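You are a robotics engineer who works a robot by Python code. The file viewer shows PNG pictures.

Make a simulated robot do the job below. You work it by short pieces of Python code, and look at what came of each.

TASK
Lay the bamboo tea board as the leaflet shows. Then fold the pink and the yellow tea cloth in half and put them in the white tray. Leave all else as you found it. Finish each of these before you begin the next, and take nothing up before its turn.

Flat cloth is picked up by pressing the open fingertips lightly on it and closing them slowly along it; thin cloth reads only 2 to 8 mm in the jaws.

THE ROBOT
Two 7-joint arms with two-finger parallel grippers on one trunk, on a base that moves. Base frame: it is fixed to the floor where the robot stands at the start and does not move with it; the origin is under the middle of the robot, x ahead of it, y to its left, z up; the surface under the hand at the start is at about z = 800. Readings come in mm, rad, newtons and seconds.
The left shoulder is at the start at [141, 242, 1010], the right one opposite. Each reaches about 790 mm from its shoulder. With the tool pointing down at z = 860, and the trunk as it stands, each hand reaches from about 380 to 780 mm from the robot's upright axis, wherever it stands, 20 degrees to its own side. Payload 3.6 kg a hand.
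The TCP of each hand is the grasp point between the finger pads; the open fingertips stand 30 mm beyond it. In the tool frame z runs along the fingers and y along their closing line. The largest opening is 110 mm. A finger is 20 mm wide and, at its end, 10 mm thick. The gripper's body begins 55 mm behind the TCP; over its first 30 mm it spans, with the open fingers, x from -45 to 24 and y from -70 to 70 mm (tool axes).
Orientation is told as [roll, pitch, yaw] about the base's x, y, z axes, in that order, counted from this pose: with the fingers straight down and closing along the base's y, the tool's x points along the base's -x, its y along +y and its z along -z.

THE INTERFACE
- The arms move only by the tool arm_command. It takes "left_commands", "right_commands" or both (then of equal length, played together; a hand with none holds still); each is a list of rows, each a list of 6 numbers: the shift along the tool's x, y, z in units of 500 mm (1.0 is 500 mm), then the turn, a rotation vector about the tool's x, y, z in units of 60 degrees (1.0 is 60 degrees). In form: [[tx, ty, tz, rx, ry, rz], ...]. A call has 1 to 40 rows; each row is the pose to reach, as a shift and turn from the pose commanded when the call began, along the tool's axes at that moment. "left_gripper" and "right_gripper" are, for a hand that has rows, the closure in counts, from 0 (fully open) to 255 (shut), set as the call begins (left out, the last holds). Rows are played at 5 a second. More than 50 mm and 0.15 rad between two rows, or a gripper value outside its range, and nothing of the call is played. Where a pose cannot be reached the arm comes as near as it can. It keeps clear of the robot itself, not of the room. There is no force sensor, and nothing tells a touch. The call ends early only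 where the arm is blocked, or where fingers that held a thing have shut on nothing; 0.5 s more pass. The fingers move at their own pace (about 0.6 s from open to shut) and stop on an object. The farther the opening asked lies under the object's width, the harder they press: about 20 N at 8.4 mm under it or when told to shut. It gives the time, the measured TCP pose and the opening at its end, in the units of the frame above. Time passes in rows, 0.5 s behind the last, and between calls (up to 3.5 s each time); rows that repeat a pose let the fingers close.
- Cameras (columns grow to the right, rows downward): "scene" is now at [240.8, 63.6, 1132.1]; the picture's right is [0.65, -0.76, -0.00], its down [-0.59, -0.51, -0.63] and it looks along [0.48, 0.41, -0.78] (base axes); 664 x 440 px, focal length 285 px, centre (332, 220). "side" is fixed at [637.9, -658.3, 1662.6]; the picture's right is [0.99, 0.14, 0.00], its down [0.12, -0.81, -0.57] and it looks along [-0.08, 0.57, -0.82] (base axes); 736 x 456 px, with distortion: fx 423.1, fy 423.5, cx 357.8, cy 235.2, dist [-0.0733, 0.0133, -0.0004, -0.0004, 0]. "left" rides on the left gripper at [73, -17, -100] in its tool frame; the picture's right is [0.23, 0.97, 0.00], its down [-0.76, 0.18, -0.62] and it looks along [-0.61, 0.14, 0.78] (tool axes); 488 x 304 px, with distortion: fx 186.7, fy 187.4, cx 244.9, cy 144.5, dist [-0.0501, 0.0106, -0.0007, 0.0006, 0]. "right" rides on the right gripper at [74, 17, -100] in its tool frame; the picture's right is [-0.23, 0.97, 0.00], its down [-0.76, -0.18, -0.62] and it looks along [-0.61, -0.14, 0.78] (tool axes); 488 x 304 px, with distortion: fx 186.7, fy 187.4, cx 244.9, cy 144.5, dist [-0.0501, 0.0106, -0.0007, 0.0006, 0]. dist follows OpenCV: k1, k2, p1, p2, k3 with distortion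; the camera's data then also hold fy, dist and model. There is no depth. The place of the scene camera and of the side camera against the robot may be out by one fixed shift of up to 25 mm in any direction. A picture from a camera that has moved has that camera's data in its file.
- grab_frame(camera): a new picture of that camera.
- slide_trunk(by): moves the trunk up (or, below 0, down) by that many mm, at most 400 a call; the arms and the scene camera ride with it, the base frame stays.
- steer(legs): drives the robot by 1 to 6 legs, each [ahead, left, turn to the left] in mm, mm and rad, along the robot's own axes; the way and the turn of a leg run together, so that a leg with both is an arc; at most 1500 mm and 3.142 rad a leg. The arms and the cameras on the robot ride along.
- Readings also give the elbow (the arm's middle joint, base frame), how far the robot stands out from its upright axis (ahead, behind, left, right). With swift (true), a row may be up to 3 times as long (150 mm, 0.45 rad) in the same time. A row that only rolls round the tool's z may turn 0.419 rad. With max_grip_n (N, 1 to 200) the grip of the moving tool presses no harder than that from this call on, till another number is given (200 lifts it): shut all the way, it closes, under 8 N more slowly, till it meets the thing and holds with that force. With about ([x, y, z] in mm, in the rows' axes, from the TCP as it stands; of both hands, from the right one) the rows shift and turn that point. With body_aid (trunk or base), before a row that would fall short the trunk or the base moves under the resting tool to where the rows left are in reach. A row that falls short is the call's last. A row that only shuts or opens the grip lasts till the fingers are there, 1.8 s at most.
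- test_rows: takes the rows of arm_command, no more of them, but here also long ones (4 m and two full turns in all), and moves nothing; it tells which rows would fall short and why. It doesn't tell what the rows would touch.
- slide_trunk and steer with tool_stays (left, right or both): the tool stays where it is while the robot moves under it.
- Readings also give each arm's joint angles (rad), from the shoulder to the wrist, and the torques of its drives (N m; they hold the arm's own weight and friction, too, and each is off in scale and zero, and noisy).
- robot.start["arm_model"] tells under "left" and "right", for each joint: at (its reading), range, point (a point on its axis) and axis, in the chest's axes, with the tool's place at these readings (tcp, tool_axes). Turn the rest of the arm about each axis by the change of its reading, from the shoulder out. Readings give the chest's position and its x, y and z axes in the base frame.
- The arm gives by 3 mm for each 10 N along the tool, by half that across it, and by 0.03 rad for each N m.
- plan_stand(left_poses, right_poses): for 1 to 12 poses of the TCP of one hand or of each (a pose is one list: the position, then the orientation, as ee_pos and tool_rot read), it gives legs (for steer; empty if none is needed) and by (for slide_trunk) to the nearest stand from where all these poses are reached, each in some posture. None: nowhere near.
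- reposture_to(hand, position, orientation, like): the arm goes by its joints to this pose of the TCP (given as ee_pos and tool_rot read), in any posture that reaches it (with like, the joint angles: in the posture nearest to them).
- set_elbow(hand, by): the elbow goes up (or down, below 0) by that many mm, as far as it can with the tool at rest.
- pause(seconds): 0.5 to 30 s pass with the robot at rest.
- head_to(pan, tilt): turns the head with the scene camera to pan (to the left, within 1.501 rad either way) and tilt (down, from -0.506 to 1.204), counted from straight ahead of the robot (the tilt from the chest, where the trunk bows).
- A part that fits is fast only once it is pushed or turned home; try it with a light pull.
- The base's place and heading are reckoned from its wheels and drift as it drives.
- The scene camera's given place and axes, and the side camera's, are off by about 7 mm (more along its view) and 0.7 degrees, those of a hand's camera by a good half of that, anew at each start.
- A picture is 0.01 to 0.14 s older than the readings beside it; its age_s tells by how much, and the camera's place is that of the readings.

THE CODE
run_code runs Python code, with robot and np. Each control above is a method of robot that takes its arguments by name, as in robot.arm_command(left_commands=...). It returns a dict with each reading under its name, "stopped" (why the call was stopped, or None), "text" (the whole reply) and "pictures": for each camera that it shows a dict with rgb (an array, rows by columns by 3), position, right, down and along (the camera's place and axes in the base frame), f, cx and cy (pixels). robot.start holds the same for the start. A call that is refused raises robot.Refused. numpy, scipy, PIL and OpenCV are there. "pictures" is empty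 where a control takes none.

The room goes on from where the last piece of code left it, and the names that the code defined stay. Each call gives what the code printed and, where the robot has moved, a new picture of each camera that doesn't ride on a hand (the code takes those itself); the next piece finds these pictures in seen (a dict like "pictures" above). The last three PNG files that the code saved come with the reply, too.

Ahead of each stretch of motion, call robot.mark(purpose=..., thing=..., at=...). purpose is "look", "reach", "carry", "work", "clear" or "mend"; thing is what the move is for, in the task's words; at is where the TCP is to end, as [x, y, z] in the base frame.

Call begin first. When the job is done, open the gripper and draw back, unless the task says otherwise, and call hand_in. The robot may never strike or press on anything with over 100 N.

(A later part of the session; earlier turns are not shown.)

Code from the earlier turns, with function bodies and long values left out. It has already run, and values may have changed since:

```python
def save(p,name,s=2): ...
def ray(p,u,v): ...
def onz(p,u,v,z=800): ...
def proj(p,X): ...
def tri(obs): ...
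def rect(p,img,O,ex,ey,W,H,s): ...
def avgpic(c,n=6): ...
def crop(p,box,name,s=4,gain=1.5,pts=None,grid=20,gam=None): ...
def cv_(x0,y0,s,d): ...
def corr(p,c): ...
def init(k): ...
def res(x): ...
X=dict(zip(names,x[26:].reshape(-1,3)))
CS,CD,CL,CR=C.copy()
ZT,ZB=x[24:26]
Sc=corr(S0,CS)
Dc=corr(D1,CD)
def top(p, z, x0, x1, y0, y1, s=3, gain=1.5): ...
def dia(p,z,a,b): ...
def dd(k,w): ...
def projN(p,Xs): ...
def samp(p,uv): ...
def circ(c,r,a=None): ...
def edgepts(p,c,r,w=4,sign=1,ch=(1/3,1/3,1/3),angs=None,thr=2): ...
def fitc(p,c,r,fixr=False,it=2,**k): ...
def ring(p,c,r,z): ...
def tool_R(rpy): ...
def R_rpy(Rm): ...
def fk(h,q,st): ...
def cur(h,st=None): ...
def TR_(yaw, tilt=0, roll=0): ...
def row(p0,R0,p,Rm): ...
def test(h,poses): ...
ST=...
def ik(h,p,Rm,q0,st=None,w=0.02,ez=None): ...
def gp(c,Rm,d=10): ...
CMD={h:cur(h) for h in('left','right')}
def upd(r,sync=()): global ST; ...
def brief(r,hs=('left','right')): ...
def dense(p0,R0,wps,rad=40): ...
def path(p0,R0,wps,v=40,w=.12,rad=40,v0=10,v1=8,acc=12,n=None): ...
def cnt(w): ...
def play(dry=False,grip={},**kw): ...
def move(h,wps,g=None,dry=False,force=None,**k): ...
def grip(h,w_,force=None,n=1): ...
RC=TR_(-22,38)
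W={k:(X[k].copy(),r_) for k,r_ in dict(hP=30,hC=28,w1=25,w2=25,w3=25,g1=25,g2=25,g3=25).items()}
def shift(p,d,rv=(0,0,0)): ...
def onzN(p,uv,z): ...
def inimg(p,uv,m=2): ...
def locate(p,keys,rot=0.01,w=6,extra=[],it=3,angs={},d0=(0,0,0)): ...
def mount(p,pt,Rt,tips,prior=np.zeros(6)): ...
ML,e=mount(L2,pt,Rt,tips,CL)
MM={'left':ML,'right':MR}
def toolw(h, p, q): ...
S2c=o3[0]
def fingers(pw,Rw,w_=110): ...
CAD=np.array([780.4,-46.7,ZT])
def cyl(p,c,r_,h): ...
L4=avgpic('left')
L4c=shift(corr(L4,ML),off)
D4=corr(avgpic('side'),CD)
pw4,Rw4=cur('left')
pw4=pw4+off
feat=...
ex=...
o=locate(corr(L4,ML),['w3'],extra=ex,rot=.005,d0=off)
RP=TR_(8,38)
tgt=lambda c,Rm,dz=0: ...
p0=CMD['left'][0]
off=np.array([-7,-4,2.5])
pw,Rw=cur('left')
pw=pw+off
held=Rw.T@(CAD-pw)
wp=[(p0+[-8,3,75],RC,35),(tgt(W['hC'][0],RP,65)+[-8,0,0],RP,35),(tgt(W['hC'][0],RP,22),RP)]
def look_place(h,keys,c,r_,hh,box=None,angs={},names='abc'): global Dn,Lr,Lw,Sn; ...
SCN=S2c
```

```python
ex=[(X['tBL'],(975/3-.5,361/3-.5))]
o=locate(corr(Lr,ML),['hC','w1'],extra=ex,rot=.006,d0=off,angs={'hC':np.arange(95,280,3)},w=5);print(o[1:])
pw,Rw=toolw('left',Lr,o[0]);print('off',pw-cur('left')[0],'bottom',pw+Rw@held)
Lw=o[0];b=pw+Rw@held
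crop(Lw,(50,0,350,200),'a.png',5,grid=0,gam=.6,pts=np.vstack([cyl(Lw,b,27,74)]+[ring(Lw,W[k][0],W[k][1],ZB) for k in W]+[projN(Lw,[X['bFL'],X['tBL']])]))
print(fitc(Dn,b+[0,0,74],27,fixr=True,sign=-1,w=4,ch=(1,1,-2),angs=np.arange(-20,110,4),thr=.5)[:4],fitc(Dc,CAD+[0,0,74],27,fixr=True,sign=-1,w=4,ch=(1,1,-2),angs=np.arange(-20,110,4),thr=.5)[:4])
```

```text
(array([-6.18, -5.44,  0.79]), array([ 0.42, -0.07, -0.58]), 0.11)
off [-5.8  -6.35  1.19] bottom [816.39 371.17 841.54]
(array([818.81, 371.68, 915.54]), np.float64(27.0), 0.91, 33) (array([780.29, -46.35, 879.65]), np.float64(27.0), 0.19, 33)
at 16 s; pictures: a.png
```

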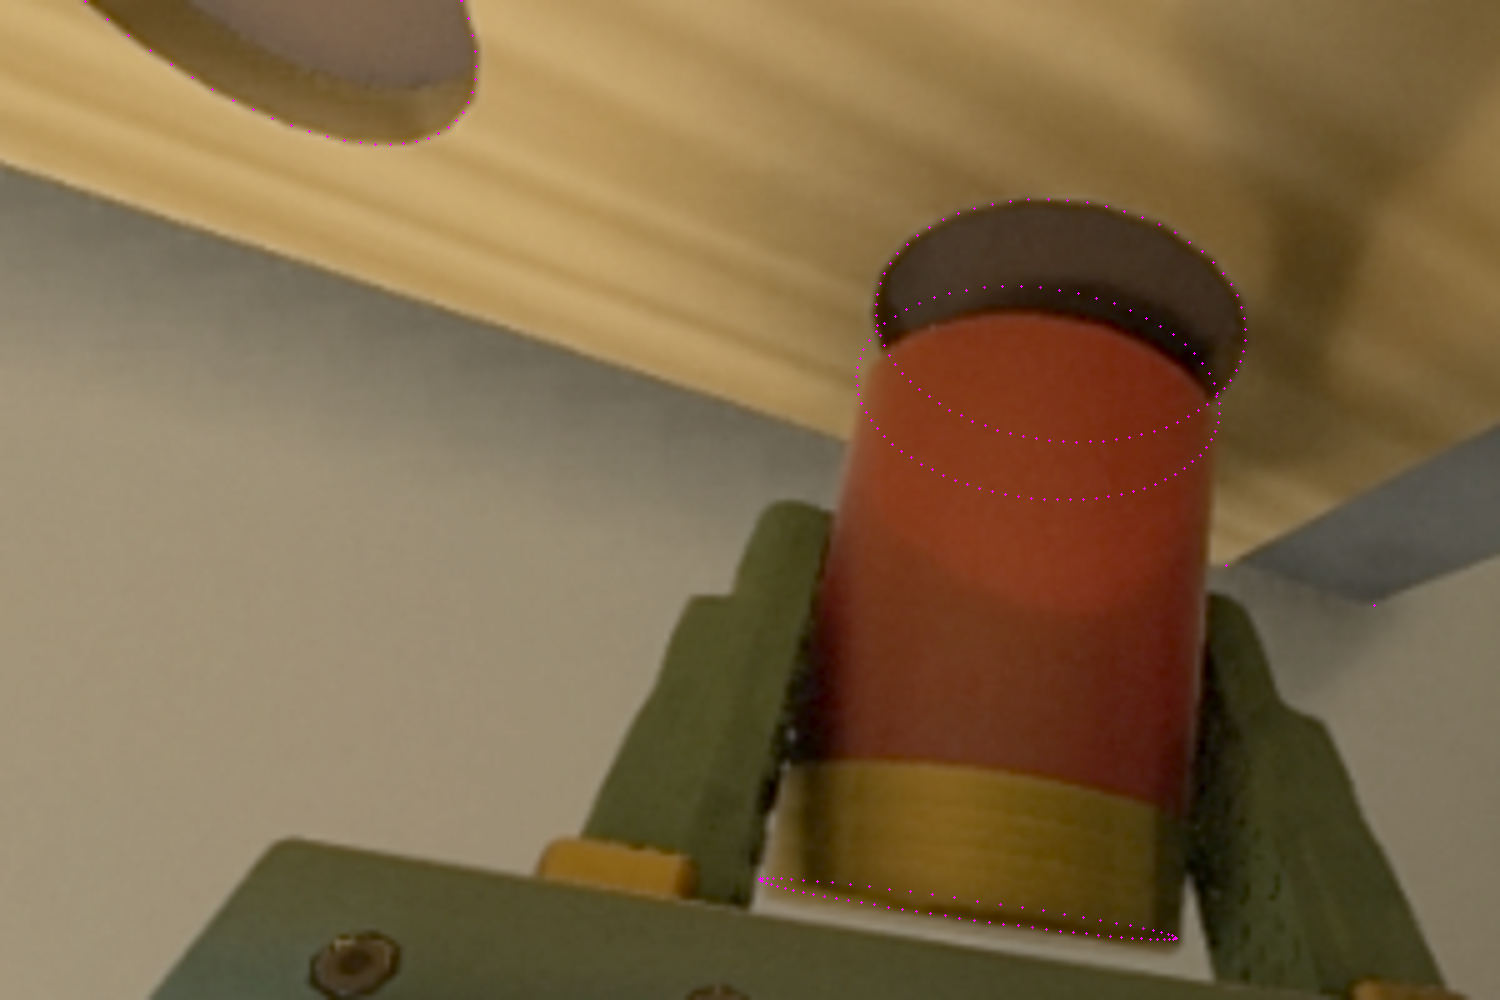

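```python
off=pw-cur('left')[0]
p0=CMD['left'][0]
move('left',[(p0+[-1.7,1.5,-6],RP,3),(p0+[-1.7,1.5,-22],RP)],v=8,v0=6,v1=4)
print(ST['left_joint torques'])
look_place('left',[],W['hC'][0],27,74)
```

```text
t 17.3 stopped None chest [122.9, 0.1, 1015.9] base [-0.8, 2.5, -0.002]
left [812.8 378.4 868.7] [0.002, -0.665, 0.141] w 53.5 dcmd [-0.6  0.4  1.3] [ 0.1 -0.1  0.1] elbow [411.0, 398.9, 985.9] q [ 1.79  0.61 -1.23  0.88  1.42 -1.29  0.78]
[19.87, 1.37, 5.01, 2.33, -0.34, 0.55, 0.08]
bottom [814.32 372.56 819.34] hole [815.36 372.87 829.36]
at 17 s; pictures: scene, side, a.png, b.png
```

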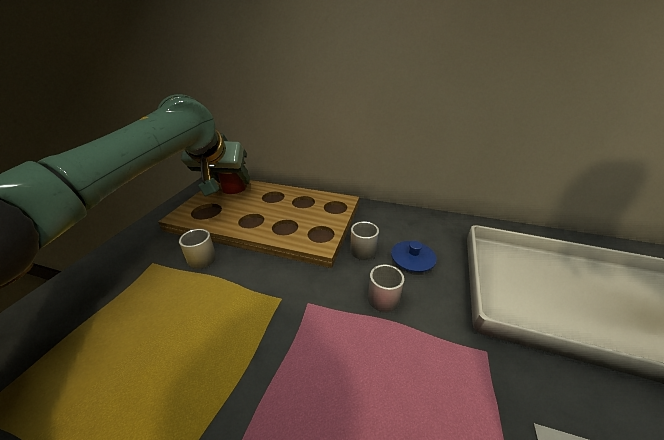

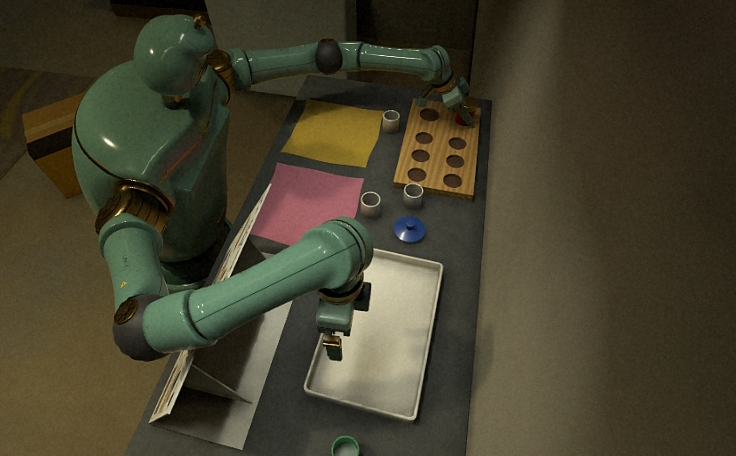

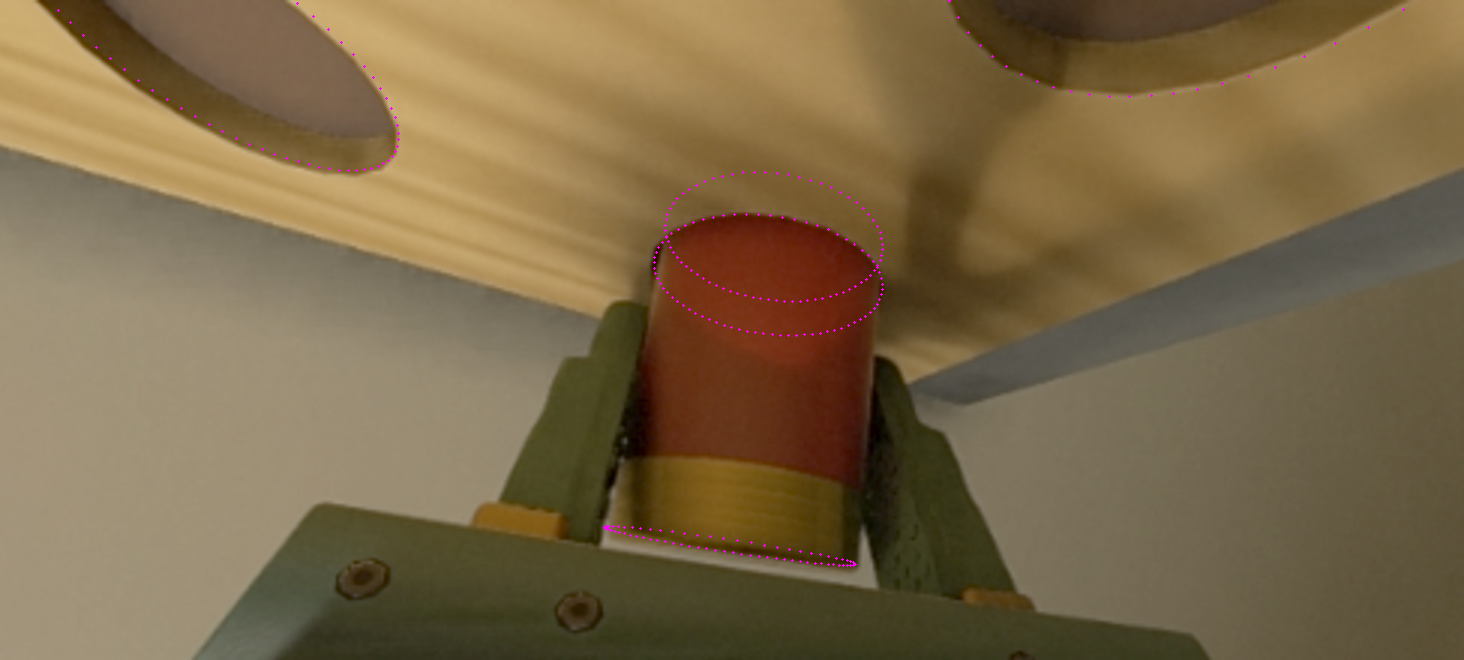

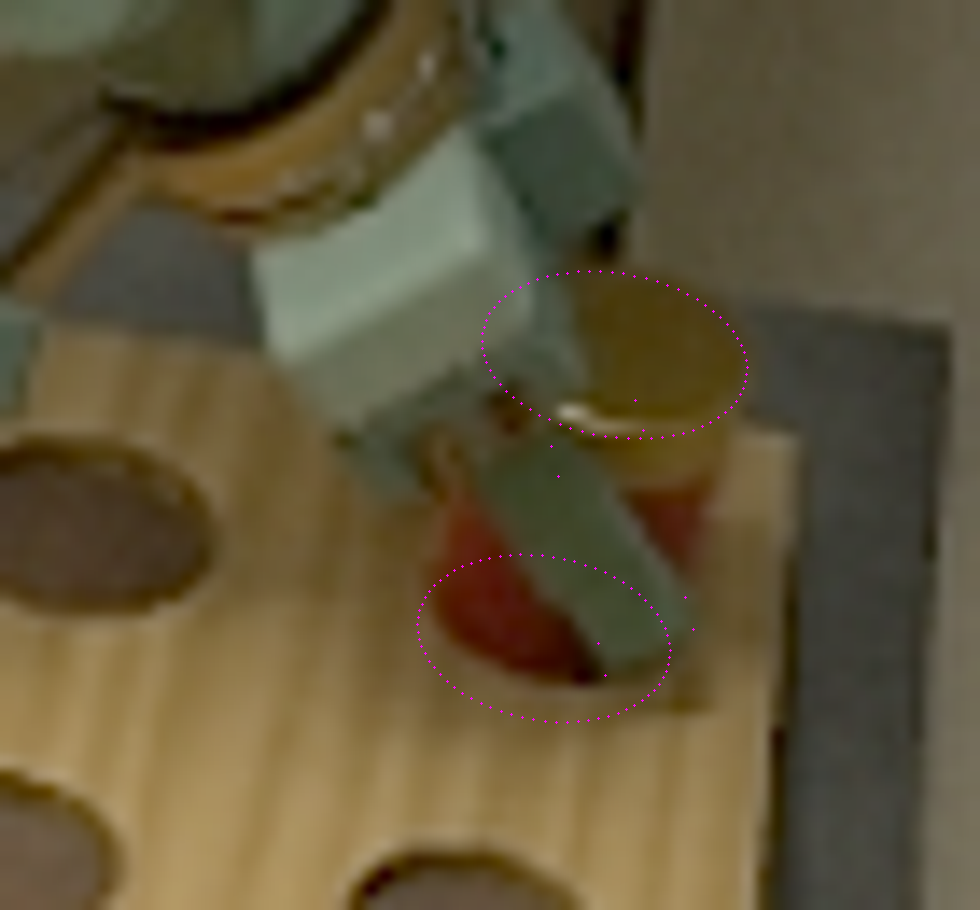

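```python
CUP={k:np.r_[(fitc(Sc,X[k],23.5,sign=-1,w=3)[0][:2]+X[k][:2])/2,ZT] for k in 'ABC'}
RA=TR_(0,30);off=np.array([-3,-5,1.5])
PA=gp(CUP['A']+[0,0,41],RA)
p0=CMD['left'][0]
robot.mark(purpose="clear",thing="red tea caddy",at=(p0-RP[:,2]*70).round().tolist())
grip('left',76)
move('left',[(p0-RP[:,2]*70,RP)],v1=30)
robot.mark(purpose="reach",thing="white cup",at=(PA-off).round().tolist())
move('left',[(PA-off-RA[:,2]*95,RA,40),(PA-off-RA[:,2]*50,RA)],g=72,v0=30)
def look_pick(h,c,r_,hh):
    global Lr,Lw
    Lr=avgpic(h);Lw=shift(corr(Lr,MM[h]),off)
    crop(Lw,(0,0,488,220),'a.png',3,grid=0,gam=.6,pts=np.vstack([cyl(Lw,c,r_,hh)]+[ring(Lw,W[k][0],W[k][1],ZB) for k in W]))
look_pick('left',CUP['A'],23.7,51.8)
```

```text
t 17.9 stopped None chest [122.8, 0.1, 1016.0] base [-0.8, 2.5, -0.002]
left [812.8 378.4 868.9] [0.002, -0.663, 0.141] w 75.6 dcmd [-0.6  0.4  1.5] [0.1 0.  0.1] elbow [411.0, 398.9, 985.9] q [ 1.79  0.61 -1.23  0.87  1.42 -1.29  0.77]
t 19.2 stopped None chest [123.0, 0.1, 1015.9] base [-0.8, 2.5, -0.002]
left [770.4 372.2 923.2] [0.003, -0.663, 0.14] w 75.6 dcmd [-0.3  0.2  0.6] [0.1 0.  0.1] elbow [385.0, 436.9, 1002.1] q [ 1.84  0.76 -1.21  1.2   1.5  -1.5   0.99]
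t 21.2 stopped None chest [122.8, 0.2, 1016.0] base [-0.8, 2.5, -0.002]
left [573.3 331.2 897.2] [0.0, -0.529, 0.002] w 72.4 dcmd [-0.2  0.2  0.1] [ 0.  -0.3  0.1] elbow [271.0, 527.2, 1004.0] q [ 1.8   1.23 -1.26  2.09  1.76 -1.7   1.38]
at 21 s; pictures: scene, side, a.png
```

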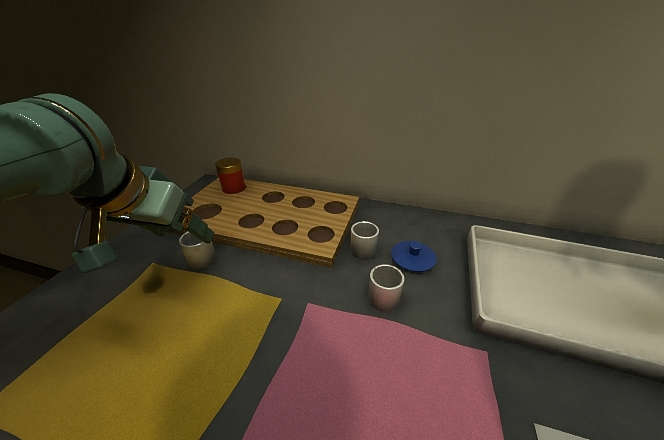

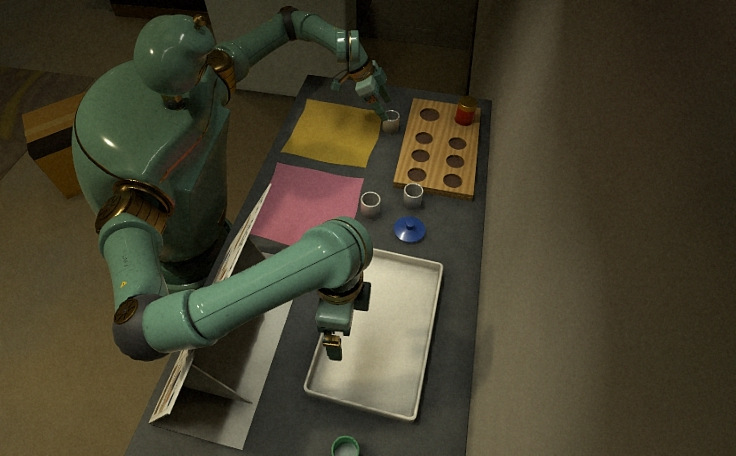

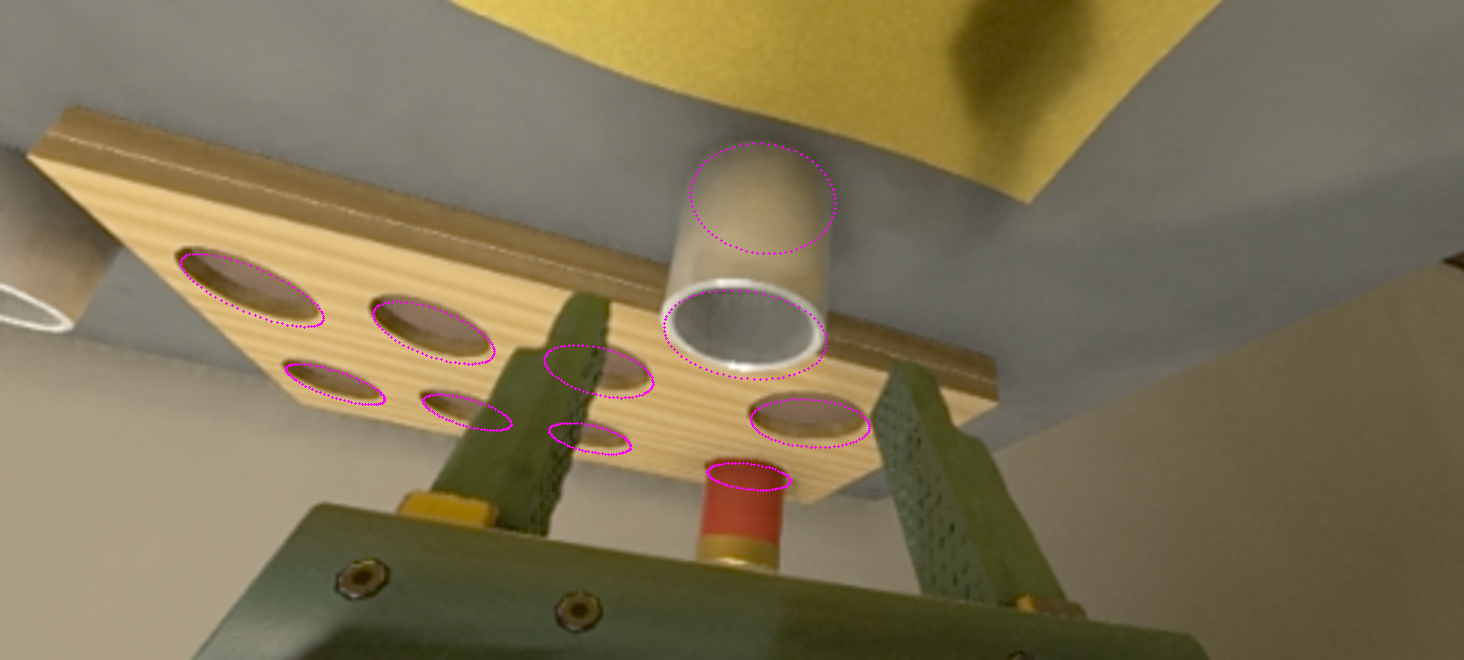

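```python
ex=[(X['bNL'],(998/3-.5,402/3-.5)),(X['bNR'],(28/3-.5,156/3-.5)),(X['yFL'],(1029/3-.5,203/3-.5)),(X['bFL'],(810/3-.5,502/3-.5)),(X['bFR'],(303/3-.5,405/3-.5))]
o=locate(corr(Lr,ML),['hP','g2','g3','w3'],extra=ex,rot=.006,d0=off);print(o[1:])
pw,Rw=toolw('left',Lr,o[0]);off=pw-cur('left')[0];print('off',off)
def rim(p,c,z,r_=23.7,ch=(1/3,1/3,1/3),angs=None):
    a=fitc(p,[c[0],c[1],z],r_,sign=-1,w=3,ch=ch,angs=angs);b=fitc(p,a[0],r_-3,sign=1,w=2,ch=ch,angs=angs);print(' rim out',a[:4],'in',b[:4]);return a,b
rim(o[0],CUP['A'],857.4)
move('left',[(PA-off,RA)],v=25)
grip('left',0,force=15)
look_pick('left',CUP['A'],23.7,51.8)
```

```text
(array([-2.6 , -4.45,  4.03]), array([ 0.43, -0.17,  0.19]), 0.25)
off [-2.55 -3.75  4.53]
 rim out (array([601.09, 326.74, 857.4 ]), np.float64(24.09), 0.11, 72) in (array([600.89, 326.74, 857.4 ]), np.float64(20.75), 0.1, 72)
t 22.4 stopped None chest [122.6, 0.3, 1016.5] base [-0.8, 2.5, -0.002]
left [597.4 330.1 850.8] [-0.002, -0.529, 0.004] w 72.4 dcmd [-0.7  0.3  0. ] [-0.1 -0.3  0.2] elbow [283.9, 519.9, 990.1] q [ 1.73  1.18 -1.32  2.01  1.6  -1.55  1.32]
t 23.8 stopped None chest [122.2, -0.1, 1016.4] base [-0.8, 2.5, -0.002]
left [597.5 330.  851.6] [-0.004, -0.527, 0.003] w 47.2 dcmd [-0.6  0.2  0.8] [-0.2 -0.2  0.1] elbow [283.9, 519.9, 990.1] q [ 1.73  1.18 -1.32  2.01  1.6  -1.56  1.31]
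at 24 s; pictures: scene, side, a.png
```

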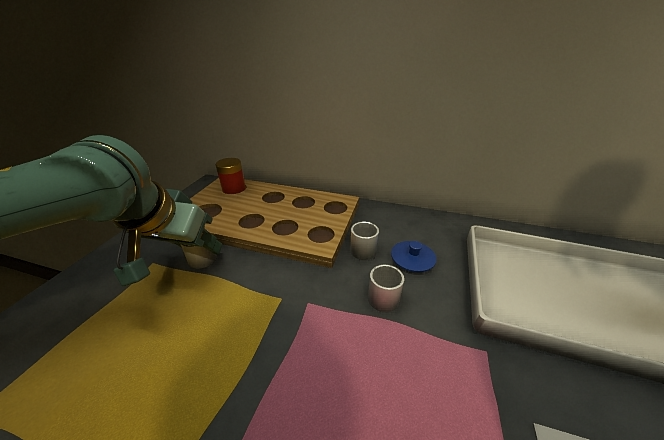

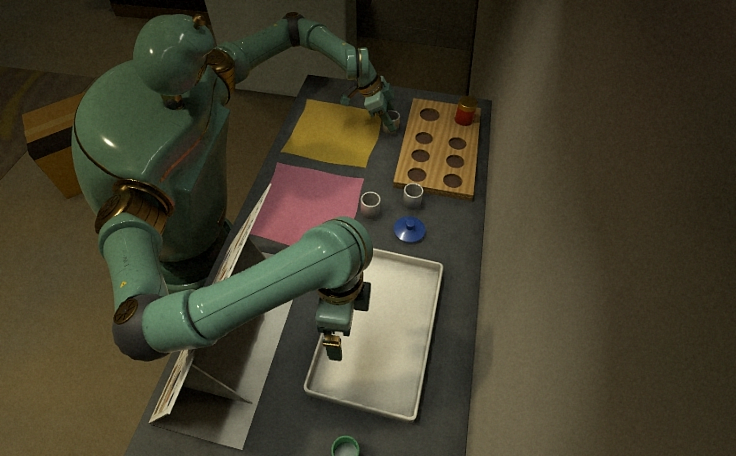

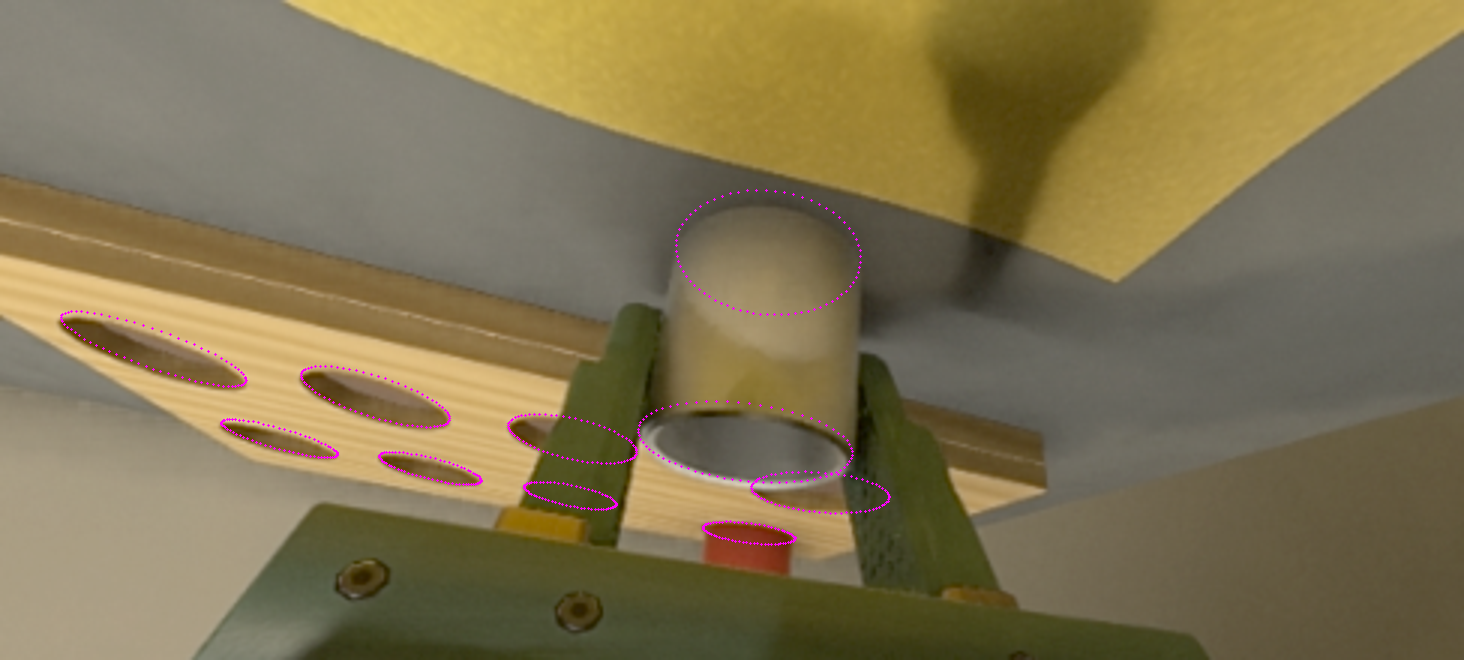

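```python
ex=[(X['bNL'],(1046/3-.5,490/3-.5)),(X['yFL'],(1117/3-.5,282/3-.5)),(X['bFR'],(256/3-.5,462/3-.5))]
o=locate(corr(Lr,ML),['g2','g3','w3','w2'],extra=ex,rot=.006,d0=off);print(o[1:])
pw,Rw=toolw('left',Lr,o[0]);off=pw-cur('left')[0];print('off',off)
a,b=rim(o[0],CUP['A'],857.4)
cc=np.r_[(a[0][:2]+b[0][:2])/2,ZT];held=Rw.T@(cc-pw);print(cc,held)
heldA=held.copy();LA=Lr
RP=TR_(0,30);off=np.array([-5,-5.5,2])
robot.mark(purpose="carry",thing="white cup",at=tgt(W['w1'][0],RP).round().tolist())
p0=CMD['left'][0]
move('left',[(p0+[0,0,62],RA,30),(tgt(W['w1'][0],RP,52),RP,25),(tgt(W['w1'][0],RP,20),RP)])
look_place('left',[],W['w1'][0],24,51.8)
```

```text
(array([-3.25, -4.94,  3.31]), array([ 0.4 , -0.19,  0.16]), 0.45)
off [-3.15 -4.33  3.82]
 rim out (array([604.19, 326.82, 857.4 ]), np.float64(23.07), 0.29, 70) in (array([601.65, 326.29, 857.4 ]), np.float64(20.45), 0.25, 57)
[602.92 326.55 805.65] [17.79  0.67 47.27]
t 26.1 stopped None chest [122.6, -0.1, 1016.3] base [-0.8, 2.5, -0.002]
left [792.5 272.3 888. ] [0.005, -0.529, -0.002] w 47.2 dcmd [-0.3 -0.1  0.8] [ 0.2 -0.3  0. ] elbow [428.1, 367.0, 1000.0] q [ 1.85  0.5  -1.24  0.98  1.58 -1.55  0.9 ]
bottom [796.   267.69 840.22] hole [796.04 267.6  829.36]
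at 26 s; pictures: scene, side, a.png, b.png
```

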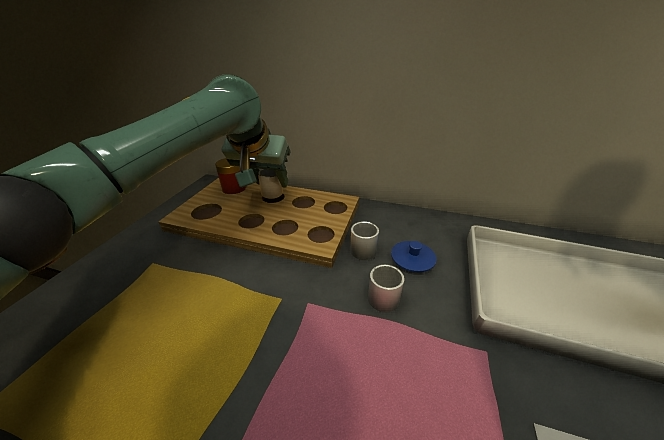

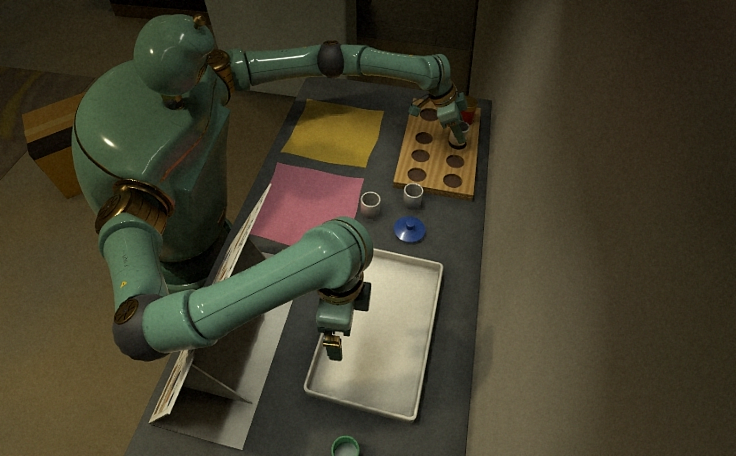

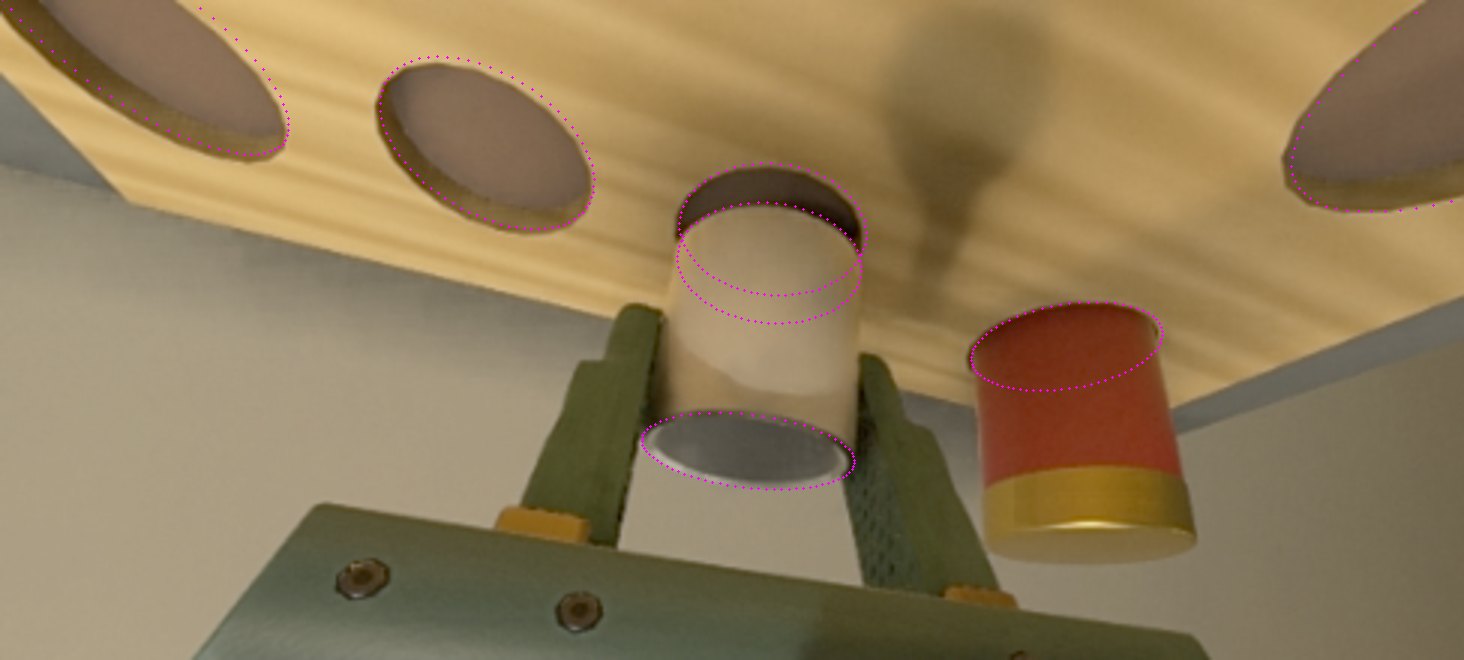

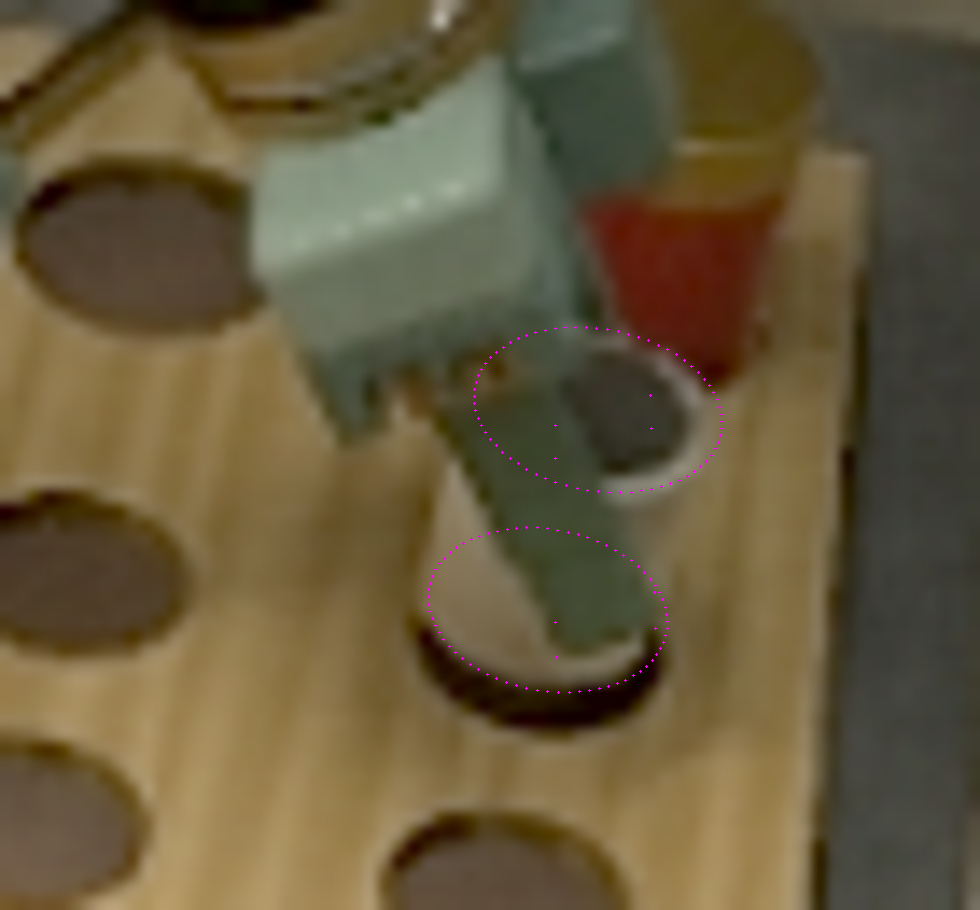

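```python
held=held+Rw.T@(np.array([601.2,326.5,ZT])-cc)
def fix_place(h,key,keys,ex=[],angs={}):
    global off,Lw
    an={key:np.arange(100,260,3)};an.update(angs)
    o=locate(corr(Lr,MM[h]),[key]+keys,extra=ex,rot=.006,d0=off,angs=an,w=5);print(o[1:]);Lw=o[0]
    pw,Rw=toolw(h,Lr,o[0]);off=pw-cur(h)[0];b=pw+Rw@held;d=np.r_[W[key][0][:2],ZB-10]-b
    print('off',off,'bottom',b,'to go',d);return d
def lower(h,d):
    p0,R0_=CMD[h]
    assert np.abs(d[:2]).max()<6 and -30<d[2]<-10
    move(h,[(p0+[d[0],d[1],-4],R0_,2),(p0+d,R0_)],v=8,v0=6,v1=4)
d=fix_place('left','w1',['w2','w3','hP'],ex=[(X['bFR'],(129/3-.5,203/3-.5))])
lower('left',d+[0,0,-.3])
look_place('left',[],W['w1'][0],24,51.8)
```

```text
(array([-4.97, -6.08,  2.16]), array([0.54, 0.5 , 0.11]), 0.2)
off [-5.39 -5.46  1.4 ] bottom [793.45 268.16 839.56] to go [  2.59  -0.56 -20.21]
t 27.0 stopped None chest [122.6, -0.1, 1016.3] base [-0.8, 2.5, -0.002]
left [795.1 272.3 867.7] [0.005, -0.529, 0.0] w 47.2 dcmd [-0.3  0.4  1. ] [ 0.2 -0.3  0.1] elbow [427.9, 366.0, 989.9] q [ 1.81  0.5  -1.25  0.96  1.54 -1.5   0.89]
bottom [796.49 267.7  819.32] hole [796.04 267.6  829.36]
at 27 s; pictures: scene, side, a.png, b.png
```

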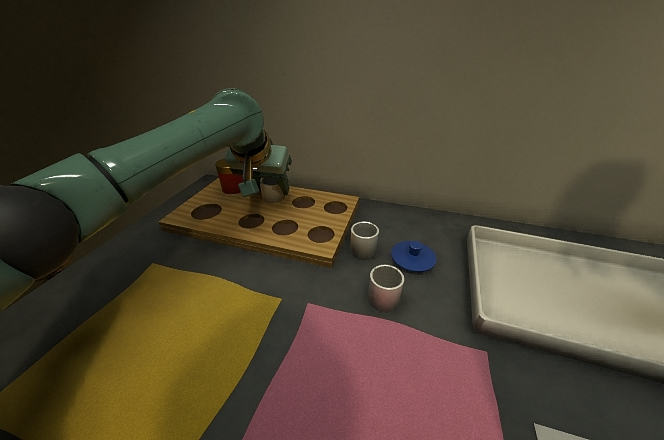

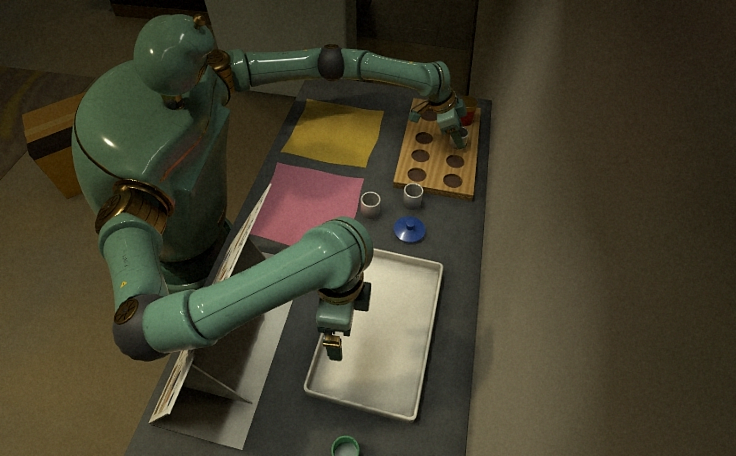

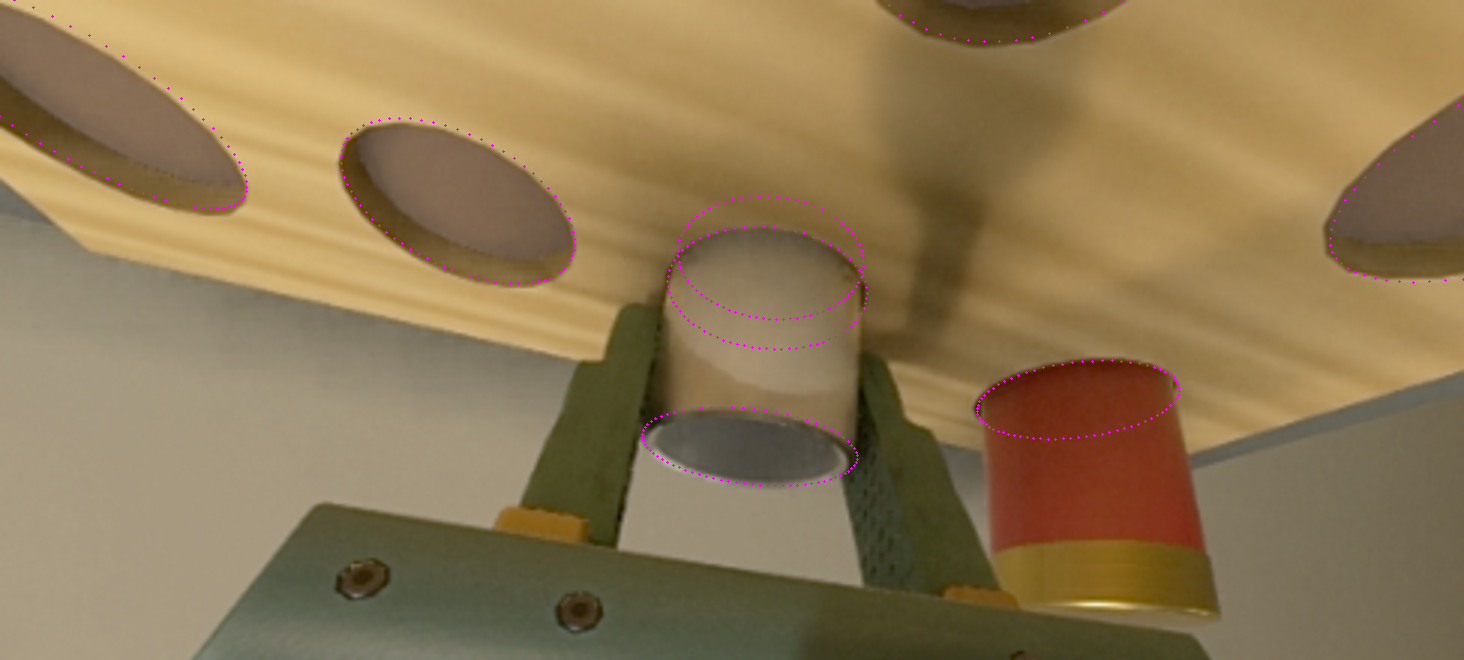

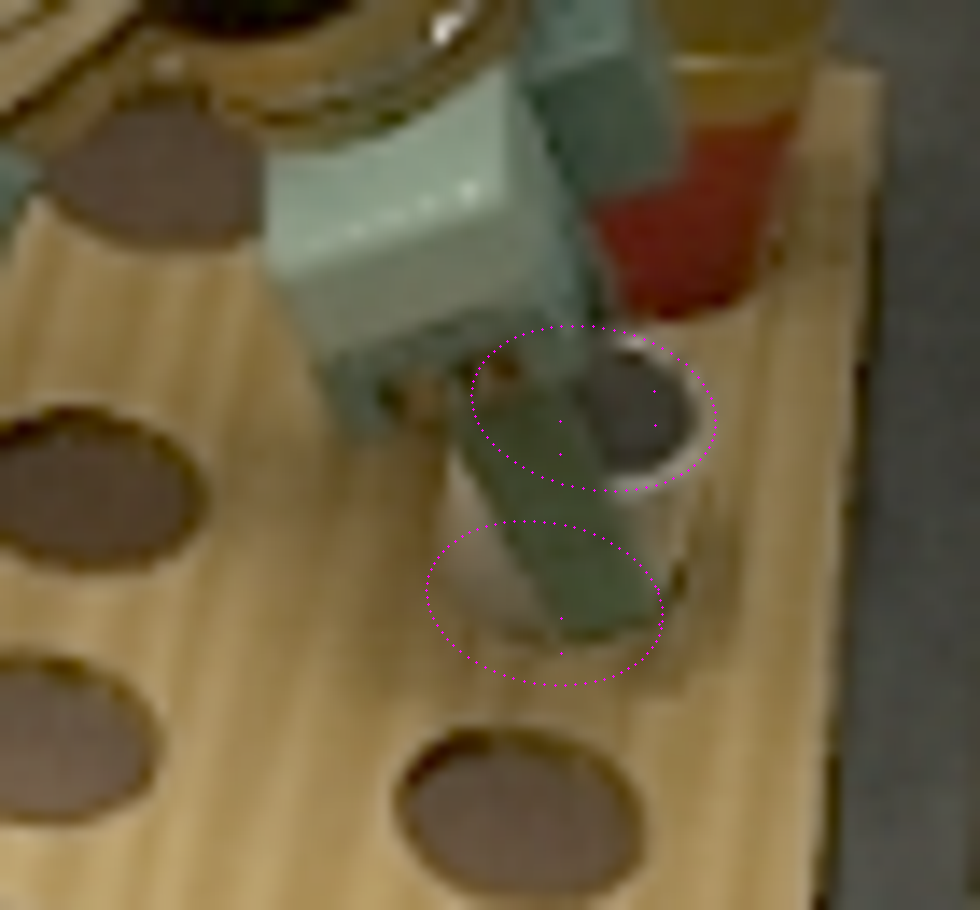

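```python
RA=TR_(-22,30);off=np.array([-4,-4,3])
PA=gp(CUP['C']+[0,0,41],RA)
p0=CMD['left'][0]
robot.mark(purpose="clear",thing="white cup",at=(p0-RP[:,2]*55).round().tolist())
grip('left',66)
move('left',[(p0-RP[:,2]*55,RP)],v1=30)
robot.mark(purpose="reach",thing="white cup",at=(PA-off).round().tolist())
move('left',[(PA-off-RA[:,2]*90,RA,40),(PA-off-RA[:,2]*50,RA)],g=72,v0=30)
look_pick('left',CUP['C'],24,51.8)
```

```text
t 27.6 stopped None chest [122.5, -0.1, 1016.4] base [-0.8, 2.5, -0.002]
left [795.2 272.2 868. ] [0.005, -0.529, 0.0] w 66.5 dcmd [-0.2  0.3  1.3] [ 0.2 -0.3  0.1] elbow [428.0, 365.2, 990.1] q [ 1.81  0.49 -1.25  0.96  1.54 -1.5   0.89]
t 28.7 stopped None chest [122.7, -0.2, 1016.0] base [-0.8, 2.5, -0.002]
left [767.7 272.3 914.9] [0.005, -0.527, -0.001] w 66.5 dcmd [-0.2  0.4  0.6] [ 0.2 -0.2  0.1] elbow [415.9, 391.0, 1012.0] q [ 1.89  0.59 -1.27  1.15  1.65 -1.64  1.02]
t 31.4 stopped None chest [122.5, -0.3, 1016.1] base [-0.8, 2.5, -0.002]
left [555.2  21.7 895.2] [0.005, -0.527, -0.384] w 72.4 dcmd [-0.2 -0.3 -0.4] [ 0.2 -0.3  0.1] elbow [437.0, 342.0, 1023.0] q [ 1.95  0.42 -1.44  1.99  1.73 -1.81  1.75]
at 31 s; pictures: scene, side, a.png
```

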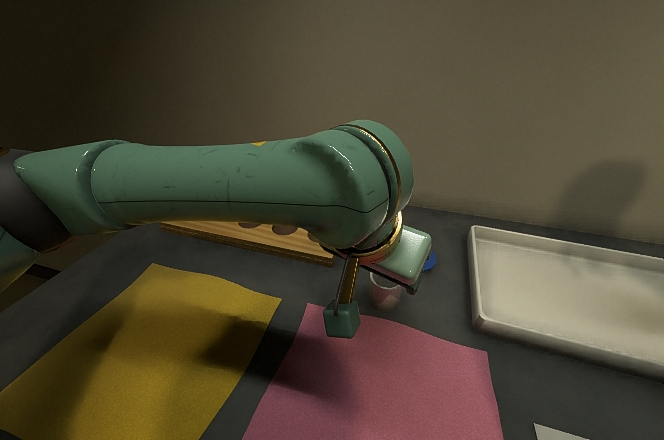

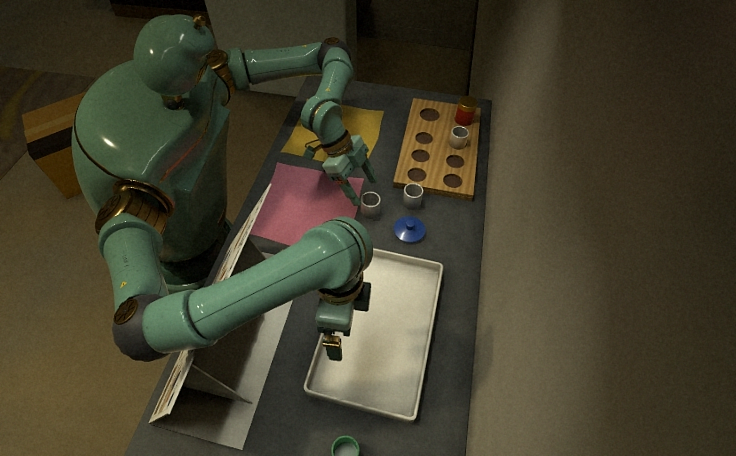

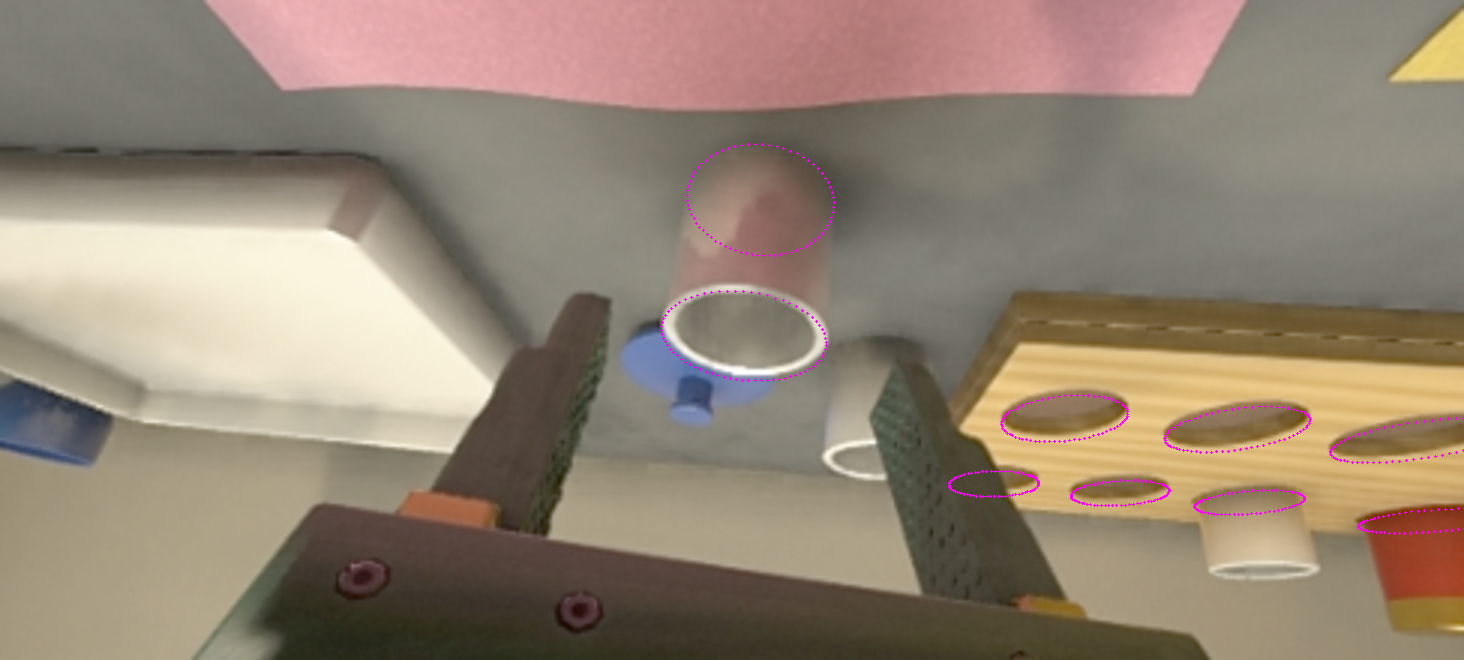

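```python
px=lambda u,v,s=3:(u/s-.5,v/s-.5)
ex=[(X['bNR'],px(1021,343)),(X['pFL'],px(1194,95)),(X['pFR'],px(281,90)),(X['yFR'],px(1389,81)),(X['knob'],px(691,413))]
o=locate(corr(Lr,ML),['g2','g3','w2'],extra=ex,rot=.006,d0=off);print(o[1:])
pw,Rw=toolw('left',Lr,o[0]);off=pw-cur('left')[0];print('off',off)
a,b=rim(o[0],CUP['C'],857.4);cc=np.r_[(a[0][:2]+b[0][:2]+CUP['C'][:2])/3,ZT];print(cc)
dR=Rw@cur('left')[1].T
PA=gp(cc+[0,0,41],RA)
move('left',[(PA-off,RA)],v=25)
r=grip('left',0,force=15)
assert 45<r['left_gripper_width']<50
LG=avgpic('left')
pw,Rw=cur('left');pw=pw+off;Rw=dR@Rw;held=Rw.T@(cc-pw);print('held',held,'was',heldA);held[1]=0.6
RP=TR_(-5,30);off=np.array([-5.5,-5.3,1.5])
robot.mark(purpose="carry",thing="white cup",at=tgt(W['w2'][0],RP).round().tolist())
p0=CMD['left'][0]
move('left',[(p0+[0,8,75],RA,35),(tgt(W['w2'][0],RP,62),RP,22),(tgt(W['w2'][0],RP,20),RP)])
look_place('left',[],W['w2'][0],24,51.8)
```

```text
(array([-4.6 , -5.04,  3.8 ]), array([-0.11, -0.54,  0.23]), 0.25)
off [-4.1  -4.69  4.86]
 rim out (array([579.68,   6.27, 857.4 ]), np.float64(24.14), 0.12, 72) in (array([579.24,   6.41, 857.4 ]), np.float64(20.73), 0.1, 72)
[579.37   6.48 805.65]
t 32.6 stopped None chest [122.5, -0.2, 1016.1] base [-0.8, 2.5, -0.002]
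left [579.5  13.4 849.8] [0.005, -0.527, -0.382] w 72.4 dcmd [ 0.7  0.4 -0.7] [ 0.2 -0.3  0.3] elbow [440.0, 331.9, 988.0] q [ 1.83  0.39 -1.46  1.89  1.58 -1.73  1.66]
t 34.1 stopped None chest [122.3, -0.2, 1016.1] base [-0.8, 2.5, -0.002]
left [579.1  12.8 850.8] [0.004, -0.525, -0.382] w 46.9 dcmd [ 0.3 -0.2  0.3] [ 0.2 -0.1  0.2] elbow [440.0, 332.1, 988.9] q [ 1.84  0.38 -1.46  1.89  1.58 -1.73  1.66]
held [21.45 -0.17 45.42] was [17.79  0.67 47.27]
t 36.9 stopped None chest [122.7, -0.2, 1016.0] base [-0.8, 2.5, -0.002]
left [790.9 200.6 888.5] [0.002, -0.527, -0.087] w 46.9 dcmd [-0.1  0.5  0.6] [ 0.1 -0.2  0.1] elbow [440.0, 335.0, 1002.0] q [ 1.86  0.39 -1.27  0.98  1.59 -1.55  0.94]
bottom [789.75 195.61 839.96] hole [789.65 195.08 829.36]
at 37 s; pictures: scene, side, a.png, b.png
```

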